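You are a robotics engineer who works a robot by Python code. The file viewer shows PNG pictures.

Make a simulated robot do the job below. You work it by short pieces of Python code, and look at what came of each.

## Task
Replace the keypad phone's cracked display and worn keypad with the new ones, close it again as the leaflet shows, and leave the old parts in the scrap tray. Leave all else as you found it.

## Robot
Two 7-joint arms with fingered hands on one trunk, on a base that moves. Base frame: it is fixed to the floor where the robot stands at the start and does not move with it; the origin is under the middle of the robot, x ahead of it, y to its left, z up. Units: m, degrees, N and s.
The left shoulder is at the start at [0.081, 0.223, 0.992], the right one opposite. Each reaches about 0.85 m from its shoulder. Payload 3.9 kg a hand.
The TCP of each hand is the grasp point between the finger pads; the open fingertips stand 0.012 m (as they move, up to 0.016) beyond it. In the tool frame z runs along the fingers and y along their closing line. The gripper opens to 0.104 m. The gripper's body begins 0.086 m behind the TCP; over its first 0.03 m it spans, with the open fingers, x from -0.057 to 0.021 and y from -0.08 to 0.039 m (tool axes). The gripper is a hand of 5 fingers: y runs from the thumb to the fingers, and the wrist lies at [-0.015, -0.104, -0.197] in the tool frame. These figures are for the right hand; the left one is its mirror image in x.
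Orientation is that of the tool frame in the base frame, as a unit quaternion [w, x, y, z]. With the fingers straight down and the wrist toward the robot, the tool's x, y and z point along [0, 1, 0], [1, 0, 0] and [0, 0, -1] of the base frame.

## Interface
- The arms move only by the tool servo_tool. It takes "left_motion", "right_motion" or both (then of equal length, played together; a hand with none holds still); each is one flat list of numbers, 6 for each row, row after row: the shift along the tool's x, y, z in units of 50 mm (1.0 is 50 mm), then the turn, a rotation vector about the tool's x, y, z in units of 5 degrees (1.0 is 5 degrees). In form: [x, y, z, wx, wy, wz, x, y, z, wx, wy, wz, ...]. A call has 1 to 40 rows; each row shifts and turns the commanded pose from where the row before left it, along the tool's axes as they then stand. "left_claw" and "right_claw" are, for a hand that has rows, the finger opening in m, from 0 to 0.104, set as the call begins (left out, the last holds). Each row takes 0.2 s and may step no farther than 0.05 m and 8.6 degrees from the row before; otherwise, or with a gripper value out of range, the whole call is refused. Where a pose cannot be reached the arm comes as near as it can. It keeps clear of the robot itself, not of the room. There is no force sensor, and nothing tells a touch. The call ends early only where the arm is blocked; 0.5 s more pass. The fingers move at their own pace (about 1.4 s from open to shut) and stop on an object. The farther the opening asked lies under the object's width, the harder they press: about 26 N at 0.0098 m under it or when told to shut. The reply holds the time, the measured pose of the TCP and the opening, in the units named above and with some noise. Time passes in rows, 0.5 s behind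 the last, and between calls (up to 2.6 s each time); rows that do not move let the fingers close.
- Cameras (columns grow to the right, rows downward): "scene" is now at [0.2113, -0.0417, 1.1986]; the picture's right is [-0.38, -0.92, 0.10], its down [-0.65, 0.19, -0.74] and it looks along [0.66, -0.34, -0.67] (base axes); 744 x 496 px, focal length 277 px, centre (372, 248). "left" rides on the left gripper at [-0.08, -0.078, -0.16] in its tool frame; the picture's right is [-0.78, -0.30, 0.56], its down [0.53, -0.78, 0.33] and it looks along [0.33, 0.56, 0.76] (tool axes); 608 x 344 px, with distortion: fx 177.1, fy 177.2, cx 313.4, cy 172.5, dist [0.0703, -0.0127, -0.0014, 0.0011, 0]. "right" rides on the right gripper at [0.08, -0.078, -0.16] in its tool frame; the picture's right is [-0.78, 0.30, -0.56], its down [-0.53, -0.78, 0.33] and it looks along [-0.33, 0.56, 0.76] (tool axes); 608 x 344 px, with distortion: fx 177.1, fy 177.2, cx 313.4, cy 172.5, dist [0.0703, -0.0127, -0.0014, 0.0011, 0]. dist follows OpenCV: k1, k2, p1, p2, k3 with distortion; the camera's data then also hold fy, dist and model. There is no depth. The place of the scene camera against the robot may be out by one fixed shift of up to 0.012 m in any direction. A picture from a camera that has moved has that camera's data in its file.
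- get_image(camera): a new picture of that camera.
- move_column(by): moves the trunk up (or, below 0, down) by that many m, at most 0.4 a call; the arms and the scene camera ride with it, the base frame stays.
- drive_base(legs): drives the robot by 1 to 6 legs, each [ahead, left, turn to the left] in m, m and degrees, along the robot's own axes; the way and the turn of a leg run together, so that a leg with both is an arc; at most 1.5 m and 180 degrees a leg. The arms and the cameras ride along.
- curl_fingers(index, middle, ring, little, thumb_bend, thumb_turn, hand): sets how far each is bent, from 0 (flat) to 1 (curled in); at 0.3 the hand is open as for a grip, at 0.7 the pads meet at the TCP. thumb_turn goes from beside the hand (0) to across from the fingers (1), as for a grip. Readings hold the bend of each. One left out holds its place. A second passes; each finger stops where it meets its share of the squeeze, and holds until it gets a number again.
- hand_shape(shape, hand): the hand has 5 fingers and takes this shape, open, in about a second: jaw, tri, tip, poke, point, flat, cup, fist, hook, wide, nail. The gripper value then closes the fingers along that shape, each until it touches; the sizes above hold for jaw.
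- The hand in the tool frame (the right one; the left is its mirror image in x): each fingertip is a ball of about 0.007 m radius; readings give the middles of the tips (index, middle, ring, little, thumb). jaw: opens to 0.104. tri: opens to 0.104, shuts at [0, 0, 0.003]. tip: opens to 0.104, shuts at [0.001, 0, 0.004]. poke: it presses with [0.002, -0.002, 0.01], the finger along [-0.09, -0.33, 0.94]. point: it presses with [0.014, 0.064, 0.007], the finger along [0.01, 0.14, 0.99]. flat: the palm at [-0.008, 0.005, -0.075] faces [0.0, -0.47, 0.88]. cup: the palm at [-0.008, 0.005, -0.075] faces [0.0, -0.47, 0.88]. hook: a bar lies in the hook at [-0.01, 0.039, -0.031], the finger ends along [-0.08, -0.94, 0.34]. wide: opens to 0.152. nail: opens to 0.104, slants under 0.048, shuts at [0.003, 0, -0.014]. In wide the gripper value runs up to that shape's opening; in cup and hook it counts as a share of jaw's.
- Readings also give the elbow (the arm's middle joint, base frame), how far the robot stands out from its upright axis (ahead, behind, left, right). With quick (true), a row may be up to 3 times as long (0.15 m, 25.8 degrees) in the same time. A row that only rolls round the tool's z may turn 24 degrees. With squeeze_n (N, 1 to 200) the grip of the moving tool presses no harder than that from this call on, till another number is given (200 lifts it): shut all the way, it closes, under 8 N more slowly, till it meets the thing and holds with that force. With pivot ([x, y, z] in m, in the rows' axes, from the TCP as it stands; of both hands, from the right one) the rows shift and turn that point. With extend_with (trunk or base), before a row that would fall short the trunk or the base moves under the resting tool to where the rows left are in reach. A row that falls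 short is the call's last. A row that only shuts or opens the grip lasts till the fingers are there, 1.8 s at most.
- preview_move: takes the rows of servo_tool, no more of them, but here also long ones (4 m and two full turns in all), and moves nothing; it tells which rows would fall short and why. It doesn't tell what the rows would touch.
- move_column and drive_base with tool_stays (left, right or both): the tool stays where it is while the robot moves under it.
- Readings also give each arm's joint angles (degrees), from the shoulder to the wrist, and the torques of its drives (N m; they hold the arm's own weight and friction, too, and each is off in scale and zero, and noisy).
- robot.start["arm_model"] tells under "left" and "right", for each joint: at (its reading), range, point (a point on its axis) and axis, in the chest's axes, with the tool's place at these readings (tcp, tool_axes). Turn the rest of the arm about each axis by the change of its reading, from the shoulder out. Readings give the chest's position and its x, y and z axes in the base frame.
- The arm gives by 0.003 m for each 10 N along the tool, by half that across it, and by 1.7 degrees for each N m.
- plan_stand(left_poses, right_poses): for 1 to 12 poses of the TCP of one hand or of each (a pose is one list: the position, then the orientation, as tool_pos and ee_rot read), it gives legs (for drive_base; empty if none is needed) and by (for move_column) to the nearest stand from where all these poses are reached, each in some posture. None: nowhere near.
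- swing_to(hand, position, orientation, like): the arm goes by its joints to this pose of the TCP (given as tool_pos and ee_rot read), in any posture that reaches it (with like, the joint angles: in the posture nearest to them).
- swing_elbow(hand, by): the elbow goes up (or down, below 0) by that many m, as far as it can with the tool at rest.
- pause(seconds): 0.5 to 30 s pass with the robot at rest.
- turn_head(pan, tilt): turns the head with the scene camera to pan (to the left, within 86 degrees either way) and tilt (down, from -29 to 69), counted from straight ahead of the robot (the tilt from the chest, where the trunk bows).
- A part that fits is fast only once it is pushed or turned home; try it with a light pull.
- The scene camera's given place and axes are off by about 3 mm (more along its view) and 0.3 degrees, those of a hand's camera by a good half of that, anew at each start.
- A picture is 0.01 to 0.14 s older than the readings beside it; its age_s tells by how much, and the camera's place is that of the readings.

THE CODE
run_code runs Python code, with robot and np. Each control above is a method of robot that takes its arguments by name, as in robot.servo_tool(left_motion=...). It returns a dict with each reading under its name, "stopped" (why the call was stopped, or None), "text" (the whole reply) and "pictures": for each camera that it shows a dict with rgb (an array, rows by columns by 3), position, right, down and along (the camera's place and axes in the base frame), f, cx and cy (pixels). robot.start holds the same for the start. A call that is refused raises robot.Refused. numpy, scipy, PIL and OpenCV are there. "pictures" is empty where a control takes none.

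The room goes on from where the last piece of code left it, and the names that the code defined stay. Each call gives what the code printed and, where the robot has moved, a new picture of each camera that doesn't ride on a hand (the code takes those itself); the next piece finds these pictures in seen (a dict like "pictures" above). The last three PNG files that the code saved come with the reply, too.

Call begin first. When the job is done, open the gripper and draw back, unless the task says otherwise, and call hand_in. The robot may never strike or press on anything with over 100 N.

Request:
begin()

```text
The code runs in /workdir/runs/start0.
clock: 0.0
left_tool_pos: [0.496, -0.0885, 0.9588]
left_ee_rot: [-0.002, 0.707, 0.707, -0.001]
left_finger_gap: 0.1038
left_shape: jaw
left_bend: [0.3, 0.3, 0.3, 0.3, 0.3, 0.97]
left_fingertips: [[-0.0063, 0.0578, 0.0028], [0.0112, 0.0581, 0.004], [0.0277, 0.0592, -0.0005], [0.043, 0.0575, -0.0184], [-0.0003, -0.0594, 0.002]]
left_joint angles: [120.9, 3.7, -77.2, 94.3, -110.0, 102.1, -93.8]
left_joint torques: [15.79, 1.76, 7.27, -1.49, -0.86, 0.08, 0.17]
left_elbow: [0.3948, 0.2249, 1.091]
right_tool_pos: [0.3269, -0.3892, 0.9673]
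right_ee_rot: [-0.001, 0.707, 0.707, 0.001]
right_finger_gap: 0.1037
right_shape: jaw
right_bend: [0.3, 0.3, 0.3, 0.3, 0.3, 0.97]
right_fingertips: [[0.0063, 0.0588, 0.0033], [-0.0109, 0.0596, 0.004], [-0.0279, 0.059, 0.0], [-0.0429, 0.057, -0.0191], [-0.0002, -0.0592, 0.0021]]
right_joint angles: [62.3, 135.3, -28.0, 133.5, 119.6, -53.5, 17.6]
right_joint torques: [-0.66, 5.61, 7.01, -5.41, -0.24, 0.84, 0.03]
right_elbow: [-0.0774, -0.461, 1.1579]
trunk travel left (down, up): [-0.125, 0.266]
robot x, y, heading: [0.0014, 0.0015, -0.1]
stands out: [0.572, 0.44, 0.284, 0.537]
chest position: [0.0426, -0.0018, 1.0022]
chest axes: [[0.9683, 0.0005, -0.2498], [0.0, 1.0, 0.002], [0.2498, -0.0019, 0.9683]]
head pan, tilt: [-22.8, 28.8]
at 0 s; pictures: scene
```

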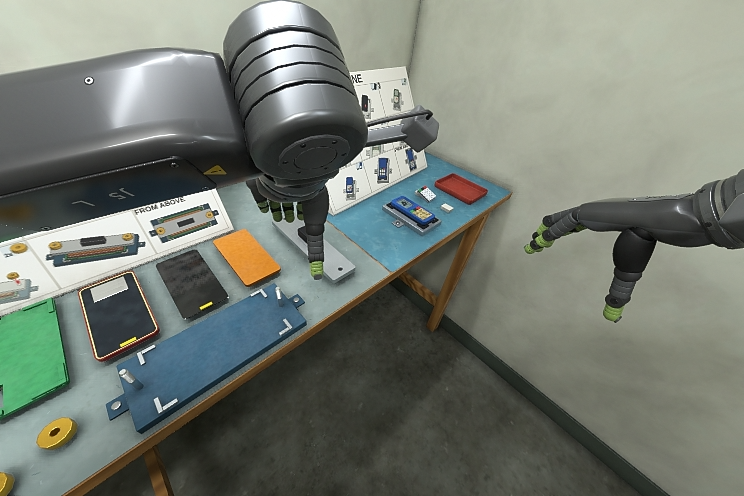

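```python
from PIL import Image
import json
print(robot.start.keys())
print(robot.start['text'] if 'text' in robot.start else '')
print(robot.start['arm_model'])
for c in ['left','right','scene']:
    r=robot.get_image(camera=c)
    p=r['pictures'][c]
    print(c,{k:v for k,v in p.items() if k!='rgb'})
    Image.fromarray(p['rgb']).resize((p['rgb'].shape[1]*2,p['rgb'].shape[0]*2),Image.LANCZOS).save(f'{c}.png')
```

```text
dict_keys(['stopped', 'text', 'clock', 'left_tool_pos', 'left_ee_rot', 'left_finger_gap', 'left_shape', 'left_bend', 'left_fingertips', 'left_joint angles', 'left_joint torques', 'left_elbow', 'right_tool_pos', 'right_ee_rot', 'right_finger_gap', 'right_shape', 'right_bend', 'right_fingertips', 'right_joint angles', 'right_joint torques', 'right_elbow', 'trunk travel left (down, up)', 'robot x, y, heading', 'stands out', 'chest position', 'chest axes', 'head pan, tilt', 'pictures', 'arm_model'])
clock: 0.0
left_tool_pos: [0.496, -0.0885, 0.9588]
left_ee_rot: [-0.002, 0.707, 0.707, -0.001]
left_finger_gap: 0.1038
left_shape: jaw
left_bend: [0.3, 0.3, 0.3, 0.3, 0.3, 0.97]
left_fingertips: [[-0.0063, 0.0578, 0.0028], [0.0112, 0.0581, 0.004], [0.0277, 0.0592, -0.0005], [0.043, 0.0575, -0.0184], [-0.0003, -0.0594, 0.002]]
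left_joint angles: [120.9, 3.7, -77.2, 94.3, -110.0, 102.1, -93.8]
left_joint torques: [15.79, 1.76, 7.27, -1.49, -0.86, 0.08, 0.17]
left_elbow: [0.3948, 0.2249, 1.091]
right_tool_pos: [0.3269, -0.3892, 0.9673]
right_ee_rot: [-0.001, 0.707, 0.707, 0.001]
right_finger_gap: 0.1037
right_shape: jaw
right_bend: [0.3, 0.3, 0.3, 0.3, 0.3, 0.97]
right_fingertips: [[0.0063, 0.0588, 0.0033], [-0.0109, 0.0596, 0.004], [-0.0279, 0.059, 0.0], [-0.0429, 0.057, -0.0191], [-0.0002, -0.0592, 0.0021]]
right_joint angles: [62.3, 135.3, -28.0, 133.5, 119.6, -53.5, 17.6]
right_joint torques: [-0.66, 5.61, 7.01, -5.41, -0.24, 0.84, 0.03]
right_elbow: [-0.0774, -0.461, 1.1579]
trunk travel left (down, up): [-0.125, 0.266]
robot x, y, heading: [0.0014, 0.0015, -0.1]
stands out: [0.572, 0.44, 0.284, 0.537]
chest position: [0.0426, -0.0018, 1.0022]
chest axes: [[0.9683, 0.0005, -0.2498], [0.0, 1.0, 0.002], [0.2498, -0.0019, 0.9683]]
head pan, tilt: [-22.8, 28.8]
{'left': {'at': [120.92, 3.67, -77.25, 94.28, -110.0, 102.12, -93.79], 'range': [[-66.0, 170.0], [-23.0, 147.0], [-147.0, 147.0], [2.0, 144.0], [-164.0, 164.0], [-115.0, 115.0], [-172.0, 172.0]], 'point': [[0.0389, 0.1555, 0.0001], [0.0389, 0.225, 0.0], [0.123, 0.2314, 0.0505], [0.318, 0.2267, 0.1727], [0.323, 0.1322, 0.2011], [0.2974, -0.0683, 0.239], [0.3404, -0.0684, 0.2047]], 'axis': [[-0.0005, -1.0, 0.0019], [-0.5147, 0.0019, 0.8574], [-0.8557, -0.0645, -0.5135], [0.514, -0.2222, -0.8285], [0.1243, 0.975, -0.1843], [0.6217, 0.0682, 0.7803], [-0.7822, 0.0022, 0.6231]], 'slides': [False, False, False, False, False, False, False], 'tcp': [0.4478, -0.0839, 0.0741], 'tool_axes': [[0.0004, 1.0, -0.003], [0.9683, 0.0004, 0.2497], [0.2497, -0.003, -0.9683]]}, 'right': {'at': [62.29, 135.31, -27.96, 133.54, 119.6, -53.51, 17.6], 'range': [[-66.0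, 170.0], [-23.0, 147.0], [-147.0, 147.0], [2.0, 144.0], [-164.0, 164.0], [-115.0, 115.0], [-172.0, 172.0]], 'point': [[0.0387, -0.1516, 0.0007], [0.0387, -0.2211, 0.0008], [-0.0232, -0.2901, 0.0334], [-0.1537, -0.4578, 0.1219], [-0.0619, -0.4491, 0.1575], [0.132, -0.3992, 0.2045], [0.175, -0.3993, 0.1703]], 'axis': [[-0.0005, -1.0, 0.0019], [-0.464, -0.0015, -0.8858], [-0.6301, -0.7024, 0.3312], [-0.3324, 0.6294, 0.7024], [0.9428, 0.2429, 0.2285], [0.1875, -0.9527, 0.2391], [0.7824, -0.0024, -0.6228]], 'slides': [False, False, False, False, False, False, False], 'tcp': [0.2824, -0.3847, 0.0396], 'tool_axes': [[0.0009, 1.0, -0.0027], [0.9682, -0.0002, 0.25], [0.25, -0.0028, -0.9682]]}}
left {'position': array([ 0.4186, -0.1677,  1.1197]), 'right': array([-0.2968, -0.7766, -0.5557]), 'down': array([-0.7778,  0.5342, -0.3312]), 'along': array([ 0.5541,  0.3339, -0.7626]), 'f': 177.1, 'cx': 313.4, 'cy': 172.5, 'fy': 177.2, 'dist': array([ 0.0703, -0.0127, -0.0014,  0.0011,  0.    ]), 'model': 'radial', 'age_s': 0.049}
right {'position': array([ 0.2502, -0.308 ,  1.1259]), 'right': array([ 0.2959, -0.7772,  0.5553]), 'down': array([-0.778 , -0.5334, -0.332 ]), 'along': array([ 0.5542, -0.3338, -0.7626]), 'f': 177.1, 'cx': 313.4, 'cy': 172.5, 'fy': 177.2, 'dist': array([ 0.0703, -0.0127, -0.0014,  0.0011,  0.    ]), 'model': 'radial', 'age_s': 0.035}
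scene {'position': array([ 0.2113, -0.0417,  1.1986]), 'right': array([-0.3752, -0.9221,  0.095 ]), 'down': array([-0.649 ,  0.1882, -0.7371]), 'along': array([ 0.6618, -0.3382, -0.669 ]), 'f': 277.3, 'cx': 372.0, 'cy': 248.0, 'age_s': 0.054}
at 0 s; pictures: left.png, right.png, scene.png
```

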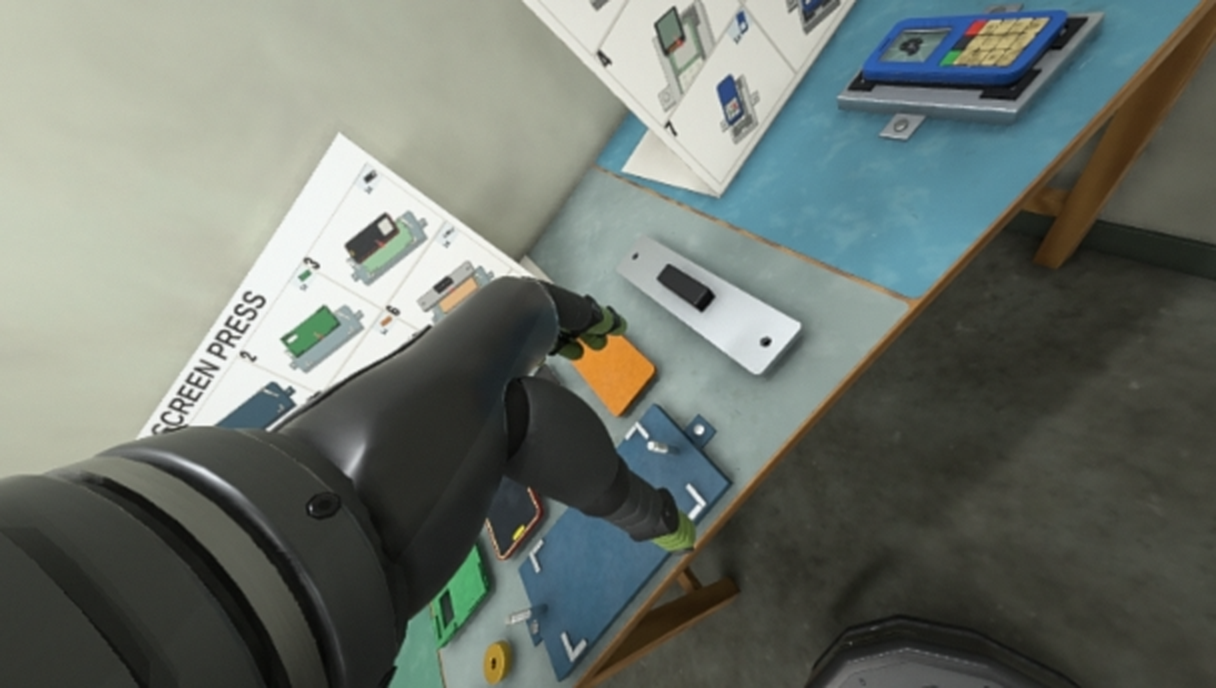

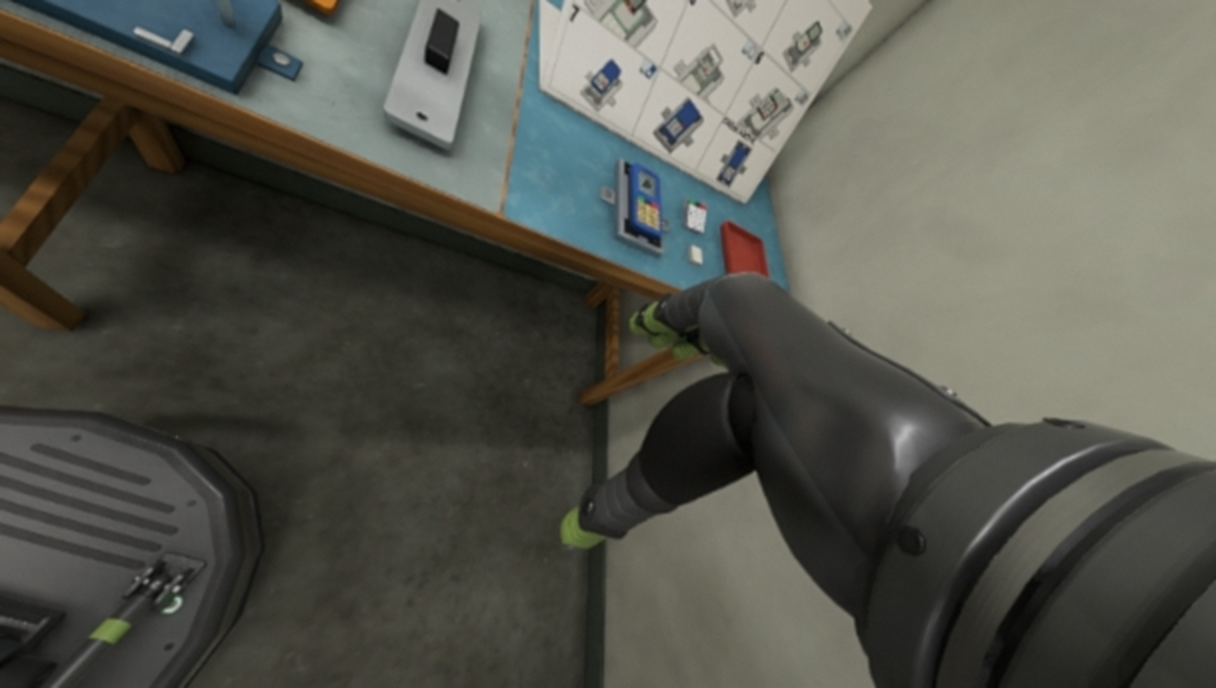

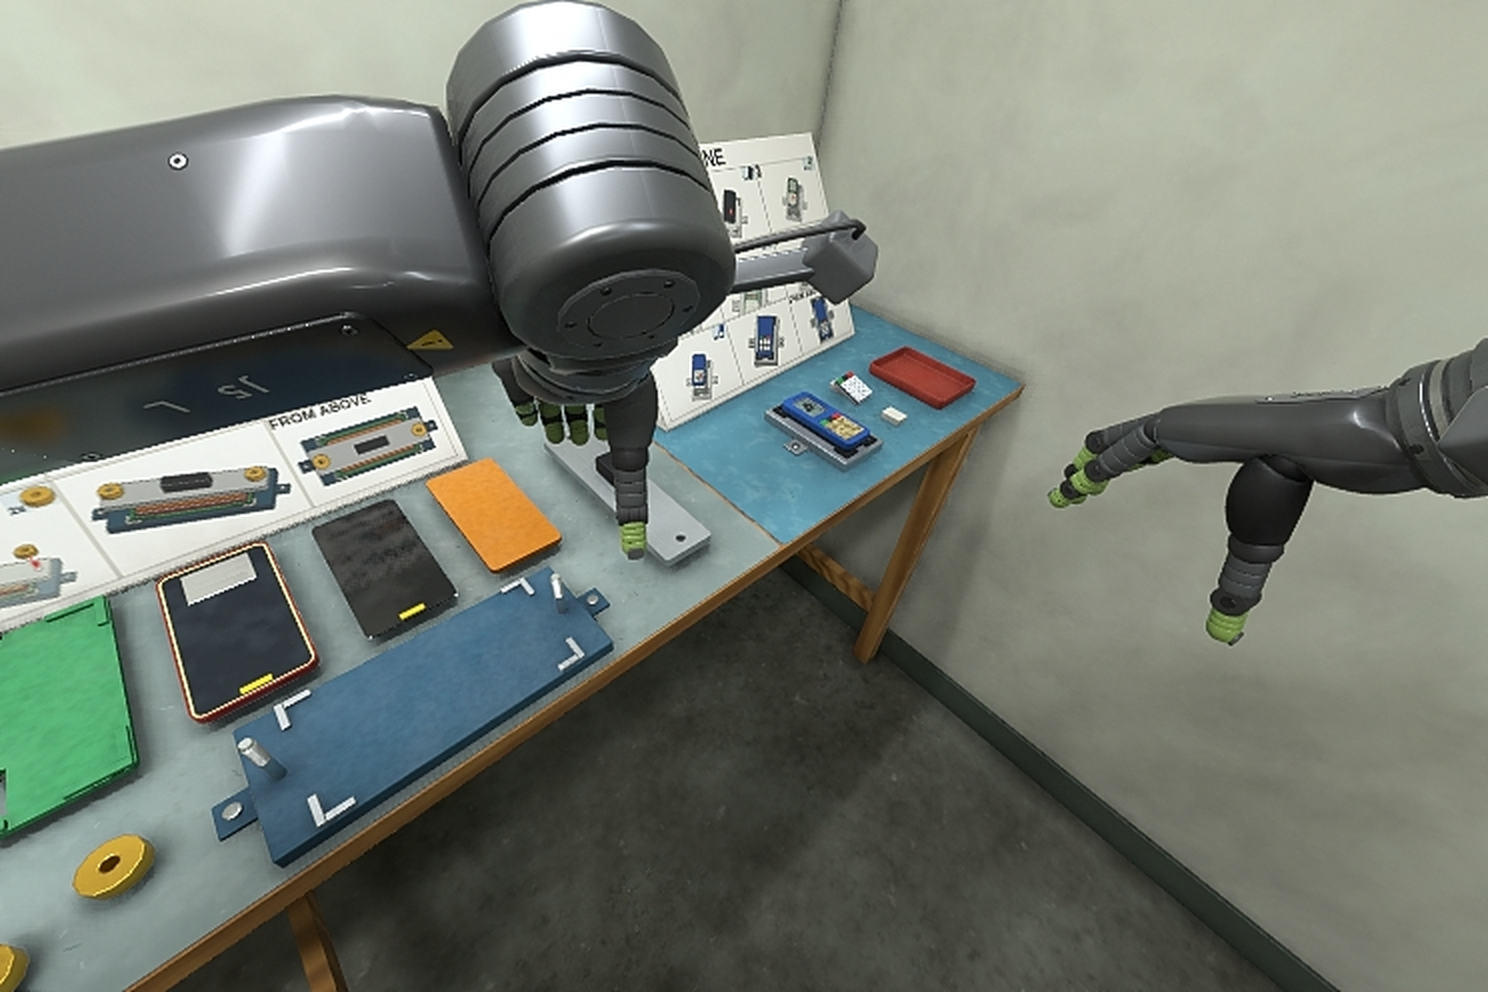

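```python
import cv2
from scipy.spatial.transform import Rotation as Rot
np.set_printoptions(precision=4,suppress=True,linewidth=160)
def Kmat(p): return np.array([[p['f'],0,p['cx']],[0,p.get('fy',p['f']),p['cy']],[0,0,1.]])
def Rcam(p): return np.array([p['right'],p['down'],p['along']]).T
def ray(p,u,v):
    d=np.array(p.get('dist',np.zeros(5)),float)
    x=cv2.undistortPointsIter(np.array([[[u,v]]],float),Kmat(p),d,None,None,(cv2.TERM_CRITERIA_COUNT|cv2.TERM_CRITERIA_EPS,100,1e-9))[0,0]
    r=Rcam(p)@np.array([x[0],x[1],1.]); return np.array(p['position']),r/np.linalg.norm(r)
def proj(p,X):
    X=np.atleast_2d(np.array(X,float)); c=(X-np.array(p['position']))@Rcam(p)
    d=np.array(p.get('dist',np.zeros(5)),float)
    x=c[:,0]/c[:,2]; y=c[:,1]/c[:,2]; r2=x*x+y*y
    k=1+d[0]*r2+d[1]*r2*r2+d[4]*r2**3
    xd=x*k+2*d[2]*x*y+d[3]*(r2+2*x*x); yd=y*k+d[2]*(r2+2*y*y)+2*d[3]*x*y
    return np.stack([p['f']*xd+p['cx'],p.get('fy',p['f'])*yd+p['cy']],1)
def onz(p,u,v,z):
    o,d=ray(p,u,v); return o+d*(z-o[2])/d[2]
def tri(obs):
    A=np.zeros((3,3));b=np.zeros(3);rs=[]
    for p,u,v in obs:
        o,d=ray(p,u,v);M=np.eye(3)-np.outer(d,d);A+=M;b+=M@o;rs.append((o,M))
    X=np.linalg.solve(A,b); return X,[round(float(np.linalg.norm(M@(X-o))),4) for o,M in rs]
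def grab(c):
    return robot.get_image(camera=c)['pictures'][c]
S=grab('scene');L=grab('left');R=grab('right')
print('mat corner',tri([(S,781/2,543/2),(L,912/2,300/2),(R,503/2,213/2)]))
print('hole',tri([(S,680/2,538/2),(L,766/2,342/2),(R,422/2,117/2)]))
print('jig tab',tri([(S,796/2,447/2),(L,901/2,126/2),(R,608/2,194/2)]))
print('bolt',tri([(S,593/2,599/2),(L,699/2,430/2),(R,282/2,60/2)]))
```

```text
mat corner (array([ 0.5364, -0.2576,  0.7979]), [0.0039, 0.0027, 0.0033])
hole (array([ 0.5572, -0.157 ,  0.8155]), [0.0035, 0.002, 0.0032])
jig tab (array([ 0.6751, -0.3422,  0.8014]), [0.0056, 0.0034, 0.0034])
bolt (array([ 0.52  , -0.0667,  0.8047]), [0.0031, 0.0008, 0.0027])
at 0 s; pictures: none, as the robot has not moved
```

```python
for n,(u,v) in dict(corner=(1024,385),edge1=(781,543),edge2=(130,990),phone=(825,420),keypad=(852,386),disp=(894,414),tray=(922,377),leaf_l=(665,430),leaf_r=(855,333),back=(850,300)).items():
    print(n,onz(S,u/2,v/2,0.80))
for n,(u,v) in dict(w1=(1290,990),w2=(890,660),w3=(790,575),leg=(864,660),leg2=(330,985)).items():
    print(n,onz(S,u/2,v/2,0.0))
for n,(u,v) in dict(w1=(590,680),w2=(596,420),w3=(595,300),leg=(590,400),leg2=(75,325),leg3=(180,170),w4=(400,225)).items():
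    print(n,onz(R,u/2,v/2,0.0))
```

```text
corner [ 0.7183 -0.75    0.8   ]
edge1 [ 0.5311 -0.2527  0.8   ]
edge2 [0.3503 0.1952 0.8   ]
phone [ 0.7119 -0.4004  0.8   ]
keypad [ 0.7784 -0.4804  0.8   ]
disp [ 0.7009 -0.5008  0.8   ]
tray [ 0.7761 -0.6014  0.8   ]
leaf_l [ 0.7424 -0.1953  0.8   ]
leaf_r [ 0.9264 -0.5734  0.8   ]
back [ 1.0481 -0.6349  0.8   ]
w1 [-0.0666 -1.0908  0.    ]
w2 [ 0.7274 -0.7721  0.    ]
w3 [ 1.0534 -0.6485  0.    ]
leg [ 0.749  -0.7086  0.    ]
leg2 [0.5301 0.4034 0.    ]
w1 [ 0.0701 -1.0512  0.    ]
w2 [ 0.7158 -0.7924  0.    ]
w3 [ 1.1655 -0.5953  0.    ]
leg [ 0.7707 -0.7418  0.    ]
leg2 [0.3729 0.281  0.    ]
leg3 [0.7519 0.4237 0.    ]
w4 [0.9549 0.0572 0.    ]
at 0 s; pictures: none, as the robot has not moved
```

```python
r=robot.turn_head(pan=-80,tilt=45); p=grab('scene'); Image.fromarray(p['rgb']).save('a.png')
r=robot.turn_head(pan=60,tilt=35); p=grab('scene'); Image.fromarray(p['rgb']).save('b.png')
r=robot.turn_head(pan=0,tilt=65); p=grab('scene'); Sdown=p
print(r['text'])
for i in range(5):
    r=robot.get_image(camera='left'); print(r['left_tool_pos'],r['left_ee_rot'],r['right_tool_pos'])
```

```text
clock: 6.0
left_tool_pos: [0.4956, -0.0884, 0.9587]
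left_ee_rot: [-0.002, 0.707, 0.707, -0.001]
left_finger_gap: 0.1038
left_shape: jaw
left_bend: [0.3, 0.3, 0.3, 0.3, 0.3, 0.97]
left_fingertips: [[-0.0063, 0.0578, 0.0028], [0.0112, 0.0581, 0.004], [0.0277, 0.0592, -0.0005], [0.043, 0.0575, -0.0184], [-0.0003, -0.0594, 0.002]]
left_joint angles: [120.9, 3.6, -77.2, 94.3, -109.9, 102.2, -93.8]
left_joint torques: [16.1, 1.52, 7.57, -1.48, -0.82, 0.1, 0.17]
left_elbow: [0.3933, 0.2265, 1.0899]
right_tool_pos: [0.327, -0.3892, 0.9673]
right_ee_rot: [-0.002, 0.707, 0.707, 0.0]
right_finger_gap: 0.1037
right_shape: jaw
right_bend: [0.3, 0.3, 0.3, 0.3, 0.3, 0.97]
right_fingertips: [[0.0063, 0.0588, 0.0033], [-0.0109, 0.0596, 0.004], [-0.0279, 0.059, 0.0], [-0.0429, 0.057, -0.0191], [-0.0002, -0.0592, 0.0021]]
right_joint angles: [62.3, 135.2, -28.0, 133.5, 119.6, -53.6, 17.6]
right_joint torques: [-0.63, 5.56, 7.0, -5.35, -0.25, 0.85, 0.0]
right_elbow: [-0.0774, -0.461, 1.1579]
trunk travel left (down, up): [-0.125, 0.266]
robot x, y, heading: [0.0014, 0.0015, -0.1]
stands out: [0.572, 0.44, 0.284, 0.537]
chest position: [0.0426, -0.0018, 1.0022]
chest axes: [[0.9683, 0.0005, -0.2498], [0.0, 1.0, 0.002], [0.2498, -0.0019, 0.9683]]
head pan, tilt: [0.1, 65.0]
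Traceback (most recent call last):
  File "code4", line 7, in <module>
    r=robot.get_image(camera='left'); print(r['left_tool_pos'],r['left_ee_rot'],r['right_tool_pos'])
                                            ~^^^^^^^^^^^^^^^^^
KeyError: 'left_tool_pos'
at 6 s; pictures: scene, a.png, b.png
```

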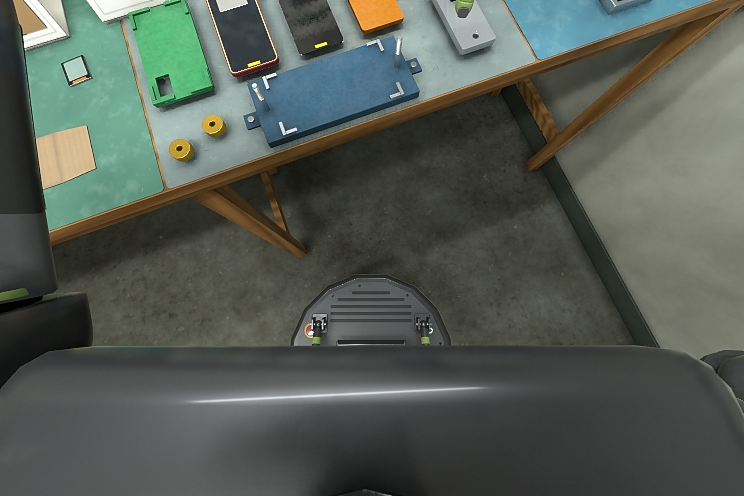

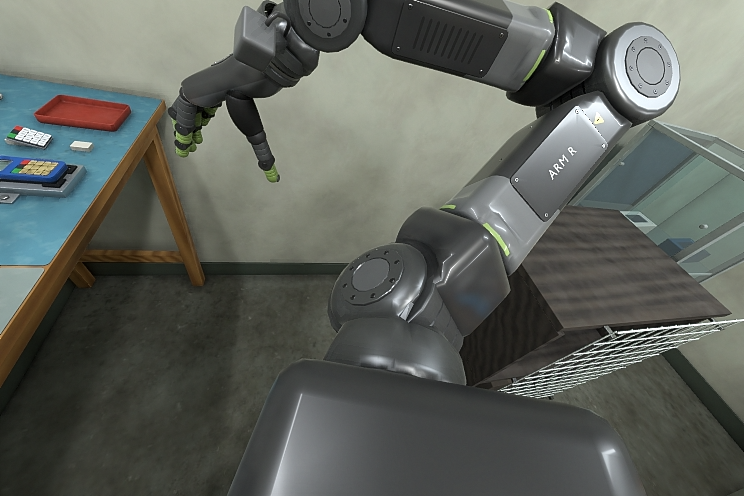

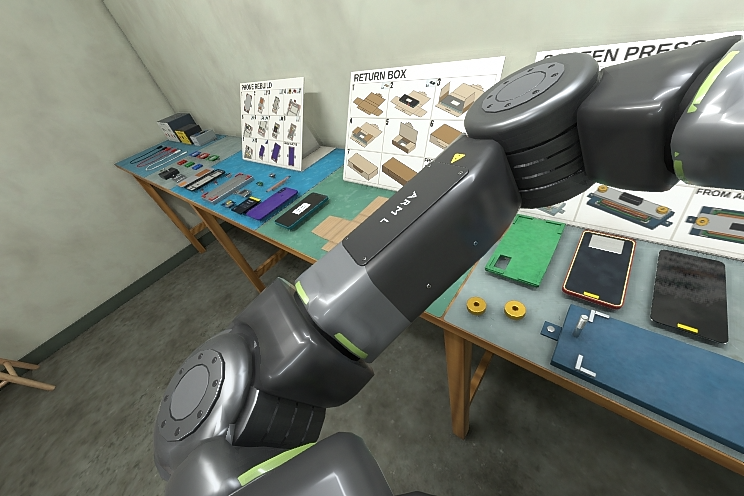

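```python
for uv in [(372,275),(292,345),(452,345),(325,290),(420,290)]:
    print(uv,onz(Sdown,*uv,0.2),onz(Sdown,*uv,0.1))
r=robot.turn_head(pan=-80,tilt=45); Sr=grab('scene')
print({k:v for k,v in Sr.items() if k!='rgb'})
for uv in [(205,286),(330,278),(470,388),(500,392)]:
    print(uv,onz(Sr,*uv,0.0))
for uv in [(560,330),(730,316),(600,208),(510,278)]:
    print(uv,onz(Sr,*uv,0.5),onz(Sr,*uv,0.7),onz(Sr,*uv,0.9))
r=robot.turn_head(pan=-86,tilt=69); Sr2=grab('scene')
```

```text
(372, 275) [0.2532 0.0002 0.2   ] [0.2618 0.0004 0.1   ]
(292, 345) [0.0232 0.2625 0.2   ] [0.0078 0.2903 0.1   ]
(452, 345) [ 0.0242 -0.2625  0.2   ] [ 0.0088 -0.2898  0.1   ]
(325, 290) [0.202  0.1599 0.2   ] [0.2053 0.1769 0.1   ]
(420, 290) [ 0.2025 -0.163   0.2   ] [ 0.2058 -0.1799  0.1   ]
{'position': array([ 0.129 , -0.0908,  1.1916]), 'right': array([-0.9535, -0.1746,  0.2456]), 'down': array([-0.2958,  0.6979, -0.6522]), 'along': array([-0.0576, -0.6945, -0.7171]), 'f': 277.3, 'cx': 372.0, 'cy': 248.0, 'age_s': 0.047}
(205, 286) [ 0.7234 -0.7072  0.    ]
(330, 278) [ 0.2082 -0.9468  0.    ]
(470, 388) [-0.5464 -0.5923  0.    ]
(500, 392) [-0.6946 -0.6126  0.    ]
(560, 330) [-0.6073 -0.655   0.5   ] [-0.3944 -0.4918  0.7   ] [-0.1814 -0.3287  0.9   ]
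(730, 316) [-1.5521 -1.0156  0.5   ] [-1.066  -0.7482  0.7   ] [-0.5798 -0.4807  0.9   ]
(600, 208) [-1.1832 -1.6326  0.5   ] [-0.8037 -1.1867  0.7   ] [-0.4242 -0.7409  0.9   ]
(510, 278) [-0.4573 -0.8244  0.5   ] [-0.2877 -0.6123  0.7   ] [-0.1182 -0.4001  0.9   ]
at 9 s; pictures: scene
```

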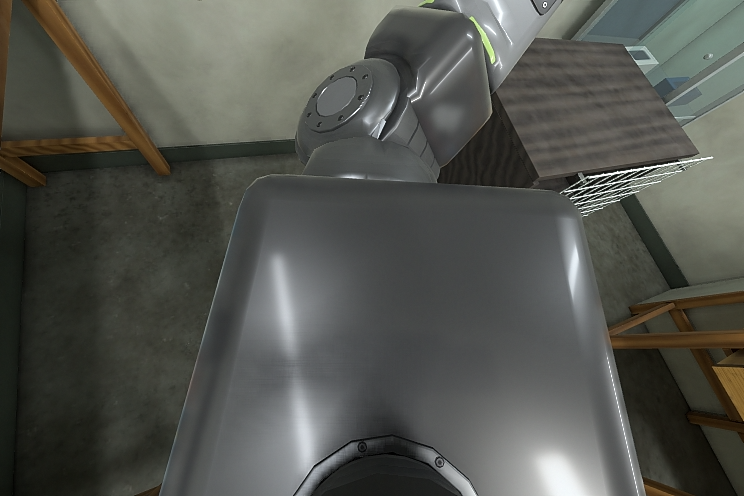

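```python
r=robot.move_column(by=0.15)
print(r['text'])
r=robot.turn_head(pan=-86,tilt=40); Sr3=grab('scene')
print({k:v for k,v in Sr3.items() if k!='rgb'})
Image.fromarray(Sr['rgb']).resize((1488,992),Image.LANCZOS).save('a.png')
Image.fromarray(Sr3['rgb']).resize((1488,992),Image.LANCZOS).save('b.png')
```

```text
clock: 11.7
left_tool_pos: [0.4977, -0.0886, 1.109]
left_ee_rot: [-0.003, 0.707, 0.707, 0.001]
left_finger_gap: 0.1038
left_shape: jaw
left_bend: [0.3, 0.3, 0.3, 0.3, 0.3, 0.97]
left_fingertips: [[-0.0063, 0.0578, 0.0028], [0.0112, 0.0581, 0.004], [0.0277, 0.0592, -0.0005], [0.043, 0.0575, -0.0184], [-0.0003, -0.0594, 0.002]]
left_joint angles: [114.3, 3.7, -89.0, 84.5, -105.3, 88.6, -99.2]
left_joint torques: [18.08, 2.8, 8.14, -2.15, -0.87, 0.06, 0.19]
left_elbow: [0.3282, 0.2218, 1.277]
right_tool_pos: [0.3282, -0.3883, 1.1163]
right_ee_rot: [-0.003, 0.707, 0.707, -0.001]
right_finger_gap: 0.1037
right_shape: jaw
right_bend: [0.3, 0.3, 0.3, 0.3, 0.3, 0.97]
right_fingertips: [[0.0063, 0.0588, 0.0033], [-0.0109, 0.0596, 0.004], [-0.0279, 0.059, 0.0], [-0.0429, 0.057, -0.0191], [-0.0002, -0.0592, 0.0021]]
right_joint angles: [45.6, 114.5, -19.8, 128.7, 102.2, -65.1, 30.5]
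right_joint torques: [3.05, 7.5, 8.97, -4.06, -0.39, 0.66, -0.03]
right_elbow: [-0.0483, -0.5263, 1.2662]
trunk travel left (down, up): [-0.275, 0.116]
robot x, y, heading: [0.0014, 0.0015, -0.1]
stands out: [0.572, 0.382, 0.283, 0.604]
chest position: [-0.0154, -0.0023, 1.1588]
chest axes: [[0.9987, 0.0001, -0.0516], [0.0, 1.0, 0.0023], [0.0516, -0.0023, 0.9987]]
head pan, tilt: [-85.9, 68.8]
{'position': array([ 0.0226, -0.097 ,  1.371 ]), 'right': array([-0.9961, -0.0718,  0.0508]), 'down': array([-0.0852,  0.644 , -0.7603]), 'along': array([ 0.0219, -0.7616, -0.6476]), 'f': 277.3, 'cx': 372.0, 'cy': 248.0, 'age_s': 0.033}
at 13 s; pictures: scene, a.png, b.png
```

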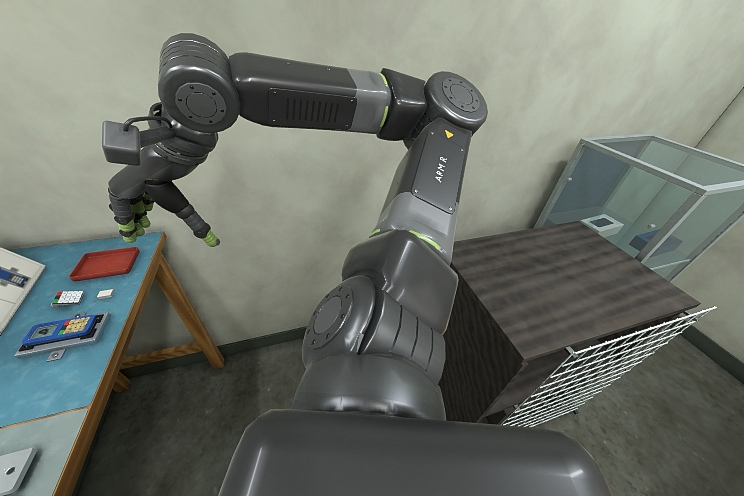

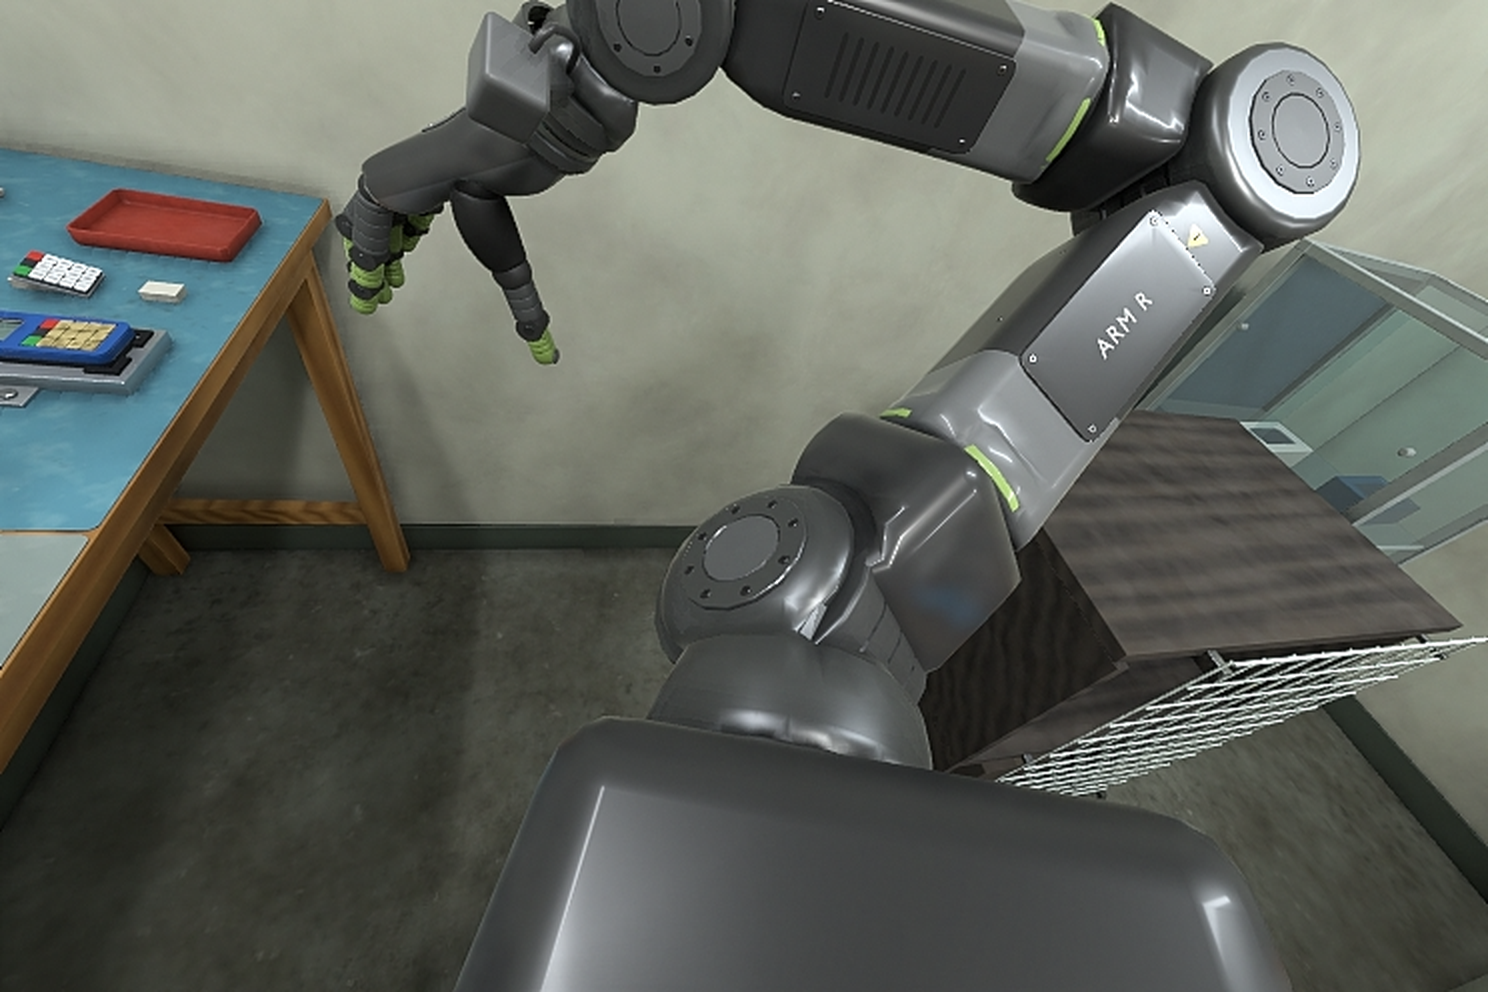

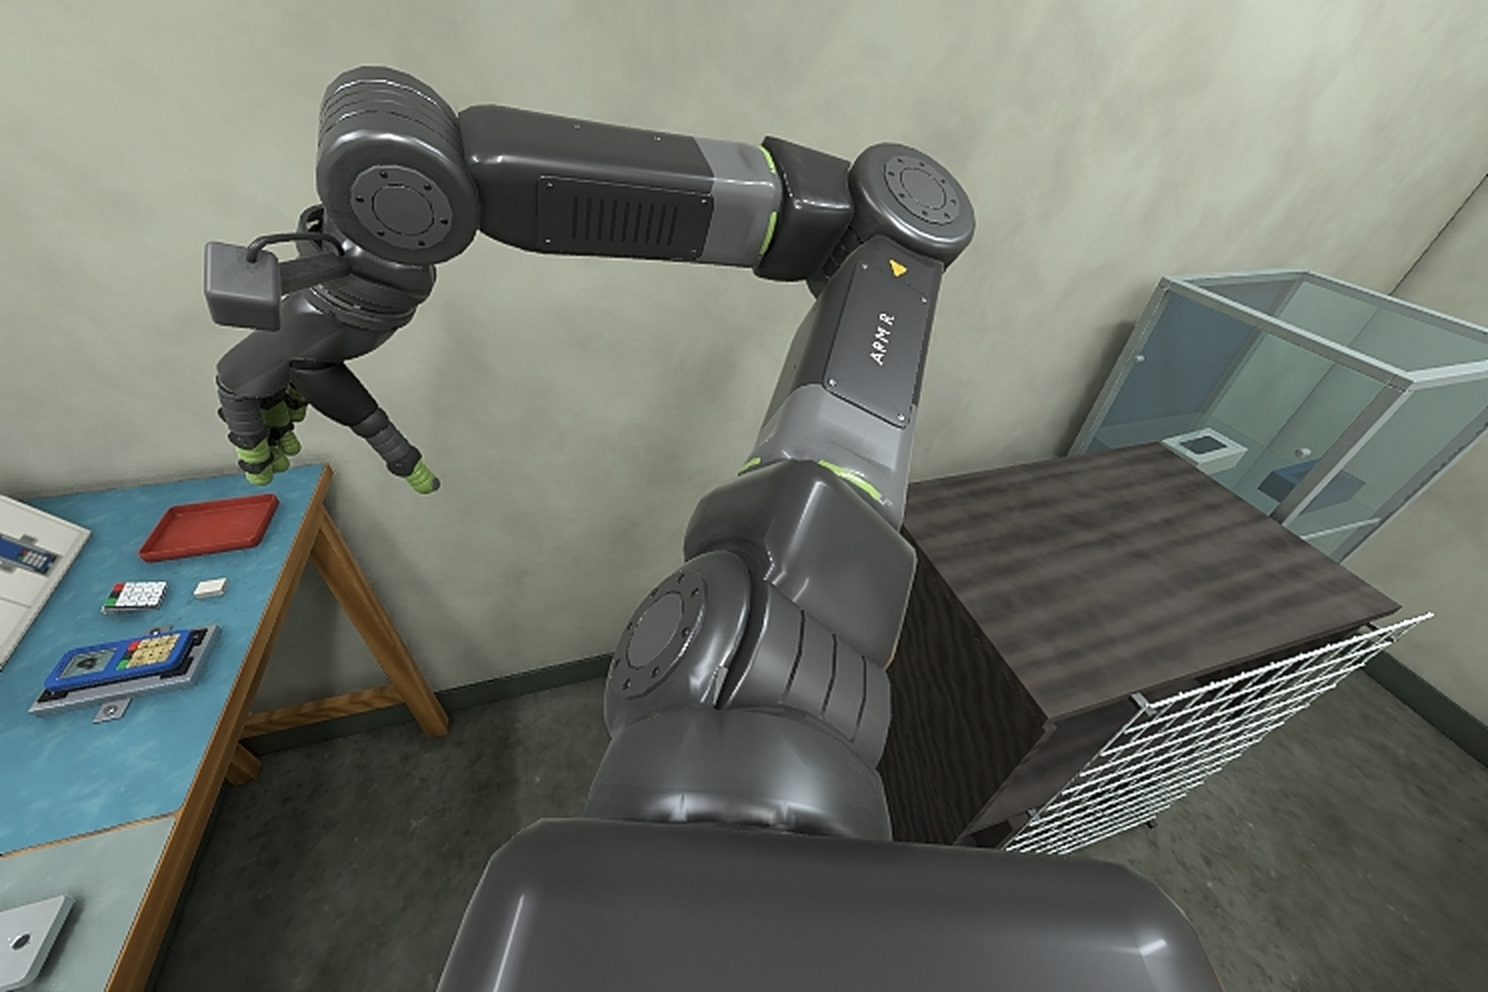

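```python
TH=np.radians(21.3)
def RT(): return Rot.from_euler('z',TH).as_matrix()
def toT(X): return np.array(X)@RT()
def frT(X): return RT()@np.array(X,float)
for n,a,b in [('cab near',(1127,657),(1049,719)),('cab far',(1463,628),(1403,607)),('cab back',(1238,418),(1160,442)),('grid',(1230,666),(1147,706)),('tablecorner',(327,200),(328,464)),('leg',(398,572),(438,736)),('tray',(260,212),(277,497))]:
    X,e=tri([(Sr,a[0]/2,a[1]/2),(Sr3,b[0]/2,b[1]/2)]); print(n,X,toT(X),e)
print(toT(onz(Sr,500/2,548/2,0)),toT(onz(Sr3,520/2,697/2,0)),toT(onz(Sr,660/2,548/2,0)))
```

```text
cab near [-0.3562 -0.4625  0.7456] [-0.4999 -0.3015  0.7456] [0.0009, 0.0009]
cab far [-0.9834 -0.708   0.74  ] [-1.1735 -0.3024  0.74  ] [0.0016, 0.0016]
cab back [-0.8053 -1.1128  0.7525] [-1.1545 -0.7443  0.7525] [0.0012, 0.0012]
grid [-0.4785 -0.484   0.7582] [-0.6216 -0.2771  0.7582] [0.0017, 0.0017]
tablecorner [ 0.7267 -0.7749  0.7868] [ 0.3956 -0.986   0.7868] [0.0002, 0.0002]
leg [ 0.7516 -0.7029 -0.0049] [ 0.4449 -0.9279 -0.0049] [0.0029, 0.0029]
tray [ 0.7185 -0.6633  0.8114] [ 0.4285 -0.879   0.8114] [0.0002, 0.0002]
[ 0.2361 -0.9864  0.    ] [ 0.2548 -0.9819 -0.    ] [-0.1522 -0.9833  0.    ]
at 13 s; pictures: none, as the robot has not moved
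```

```python
LAST={}
def q2R(q): return Rot.from_quat([q[1],q[2],q[3],q[0]]).as_matrix()
def R2q(R):
    q=Rot.from_matrix(R).as_quat(); return [float(q[3]),float(q[0]),float(q[1]),float(q[2])]
def upd(r):
    if 'left_tool_pos' in r: LAST.update(r)
    if r.get('stopped'): print('STOPPED:',r['stopped'])
    return r
def pose(h):
    "measured pose in table frame"
    return toT(LAST[h+'_tool_pos']), RT().T@q2R(LAST[h+'_ee_rot'])
D0=np.array([[0,1,0],[1,0,0],[0,0,-1.]]).T
def Dn(yaw=0,pitch=0,roll=0):
    "tool down, in table frame; pitch>0 tips the fingers forward (toward tool y); roll about tool y"
    return Rot.from_euler('z',yaw,degrees=True).as_matrix()@D0@Rot.from_euler('x',-pitch,degrees=True).as_matrix()@Rot.from_euler('y',roll,degrees=True).as_matrix()
def mkrows(P0,R0,P1,R1,step=0.03,astep=7,n=None):
    rv=Rot.from_matrix(R0.T@R1).as_rotvec()
    if n is None: n=max(1,int(np.ceil(np.linalg.norm(P1-P0)/step-1e-6)),int(np.ceil(np.degrees(np.linalg.norm(rv))/astep-1e-6)))
    rows=[]
    for i in range(n):
        Ri=R0@Rot.from_rotvec(rv*i/n).as_matrix()
        rows.append(list(Ri.T@(P1-P0)/n/0.05)+list(np.degrees(rv)/n/5))
    return rows
CMD={}
def sync(h): CMD[h]=pose(h)
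def send(h,rows,claw=None,**kw):
    r=None
    for i in range(0,len(rows),40):
        a={h+'_motion':[float(x) for row in rows[i:i+40] for x in row]}
        if claw is not None: a[h+'_claw']=float(claw)
        r=upd(robot.servo_tool(**a,**kw))
        if r.get('stopped'): break
    return r
def go(h,P=None,R=None,claw=None,step=0.03,astep=7,wait=0,d=None,verbose=True,**kw):
    P0,R0=CMD[h]
    P1=P0.copy() if P is None else np.array(P,float)
    if d is not None: P1=P1+np.array(d,float)
    R1=R0 if R is None else R
    rows=mkrows(P0,R0,P1,R1,step,astep)+[[0]*6]*wait
    r=send(h,rows,claw,**kw)
    CMD[h]=(P1,R1)
    Pm,Rm=pose(h)
    er=np.degrees(Rot.from_matrix(Rm@R1.T).as_rotvec())
    if verbose: print(h,'at',Pm,'err mm',((Pm-P1)*1000).round(1),'deg',er.round(1),'gap',LAST[h+'_finger_gap'])
    if r.get('stopped'): sync(h)
    return r
def prev(h,P,R):
    P0,R0=CMD[h]
    rows=mkrows(P0,R0,np.array(P,float),R,0.04,8)
    r=robot.preview_move(**{h+'_motion':[float(x) for row in rows[:40] for x in row]})
    print(r['text']); return r
def status():
    for k in ['robot x, y, heading','stands out','trunk travel left (down, up)','left_joint angles','right_joint angles']: print(k,LAST[k])
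    for h in ['left','right']: print(h,pose(h)[0],'elbow',toT(LAST[h+'_elbow']))
upd(robot.turn_head(pan=-20,tilt=35))
sync('left');sync('right')
print(LAST['left_tool_pos'],LAST['left_ee_rot'])
go('left',toT([0.40,0.10,1.11]))
status()
```

```text
[0.4958, -0.0876, 1.1108] [-0.002, 0.707, 0.707, 0.001]
left at [ 0.4097 -0.0495  1.1099] err mm [ 0.7  2.6 -0.1] deg [ 0.  -0.1 -0. ] gap 0.104
robot x, y, heading [0.0014, 0.0015, -0.1]
stands out [0.476, 0.382, 0.481, 0.602]
trunk travel left (down, up) [-0.275, 0.116]
left_joint angles [116.7, 39.7, -84.4, 125.1, -99.9, 93.5, -95.5]
right_joint angles [46.1, 114.7, -20.4, 128.5, 102.4, -64.9, 30.0]
left [ 0.4097 -0.0495  1.1099] elbow [0.3998 0.2899 1.2649]
right [ 0.1621 -0.4808  1.1174] elbow [-0.2366 -0.4733  1.2661]
at 18 s; pictures: scene
```

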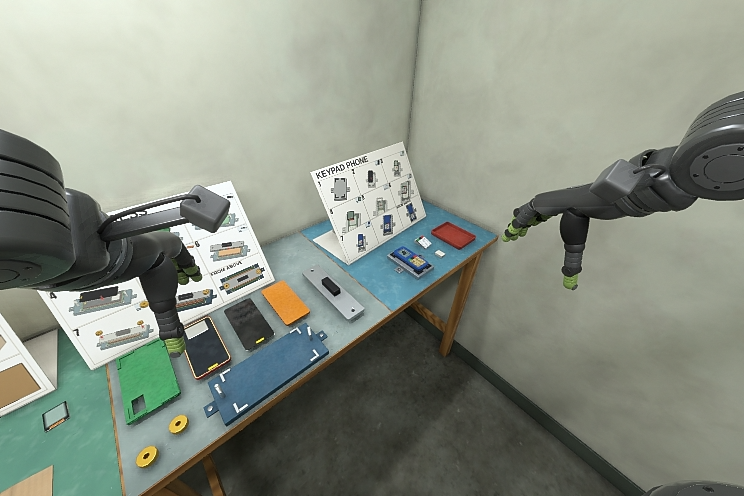

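```python
upd(robot.drive_base(legs=[[0,0,21.4],[0.06,0,0],[0,-0.31,0]]))
status()
print(toT(LAST['robot x, y, heading'][:2]+[0]) if isinstance(LAST['robot x, y, heading'],list) else toT([*LAST['robot x, y, heading'][:2],0]))
upd(robot.turn_head(pan=-25,tilt=38))
sync('left');sync('right')
```

```text
robot x, y, heading [0.1687, -0.2668, 21.1]
stands out [0.476, 0.382, 0.48, 0.603]
trunk travel left (down, up) [-0.274, 0.117]
left_joint angles [116.7, 39.7, -84.4, 125.1, -99.9, 93.5, -95.5]
right_joint angles [46.1, 114.8, -20.5, 128.6, 102.2, -64.7, 30.1]
left [ 0.4608 -0.2119  1.11  ] elbow [0.3282 0.1044 1.2675]
right [ 0.3833 -0.7035  1.1165] elbow [ 0.0028 -0.8329  1.2662]
[ 0.0603 -0.3099  0.    ]
at 23 s; pictures: scene
```

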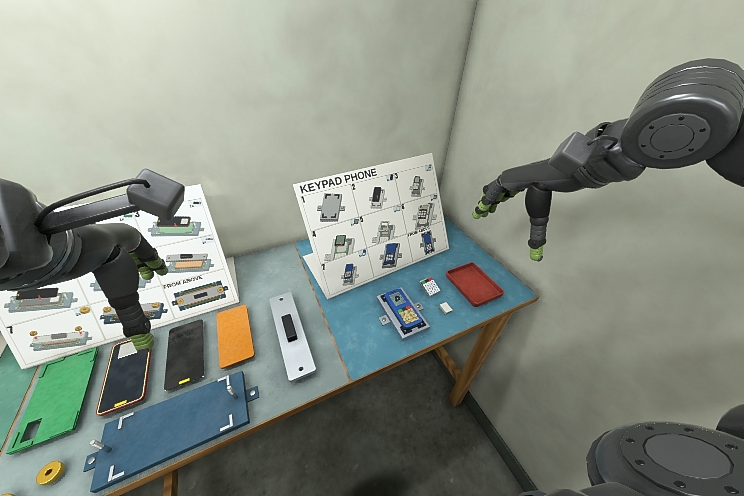

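```python
def T(p):
    "camera data to table frame"
    q=dict(p)
    for k in ['position','right','down','along']: q[k]=toT(p[k])
    return q
def cam(c): return T(grab(c))
def save(p,name,s=2,box=None):
    im=Image.fromarray(p['rgb'] if isinstance(p,dict) else p)
    if box: im=im.crop(box)
    im.resize((int(im.width*s),int(im.height*s)),Image.BICUBIC).save(name)
S=cam('scene');R=cam('right');L=cam('left')
save(S,'a.png',4,(270,130,560,380));save(R,'b.png');save(L,'c.png')
print(S['position'],R['position'])
```

```text
[ 0.162  -0.3533  1.3706] [ 0.3067 -0.6218  1.2758]
at 23 s; pictures: a.png, b.png, c.png
```

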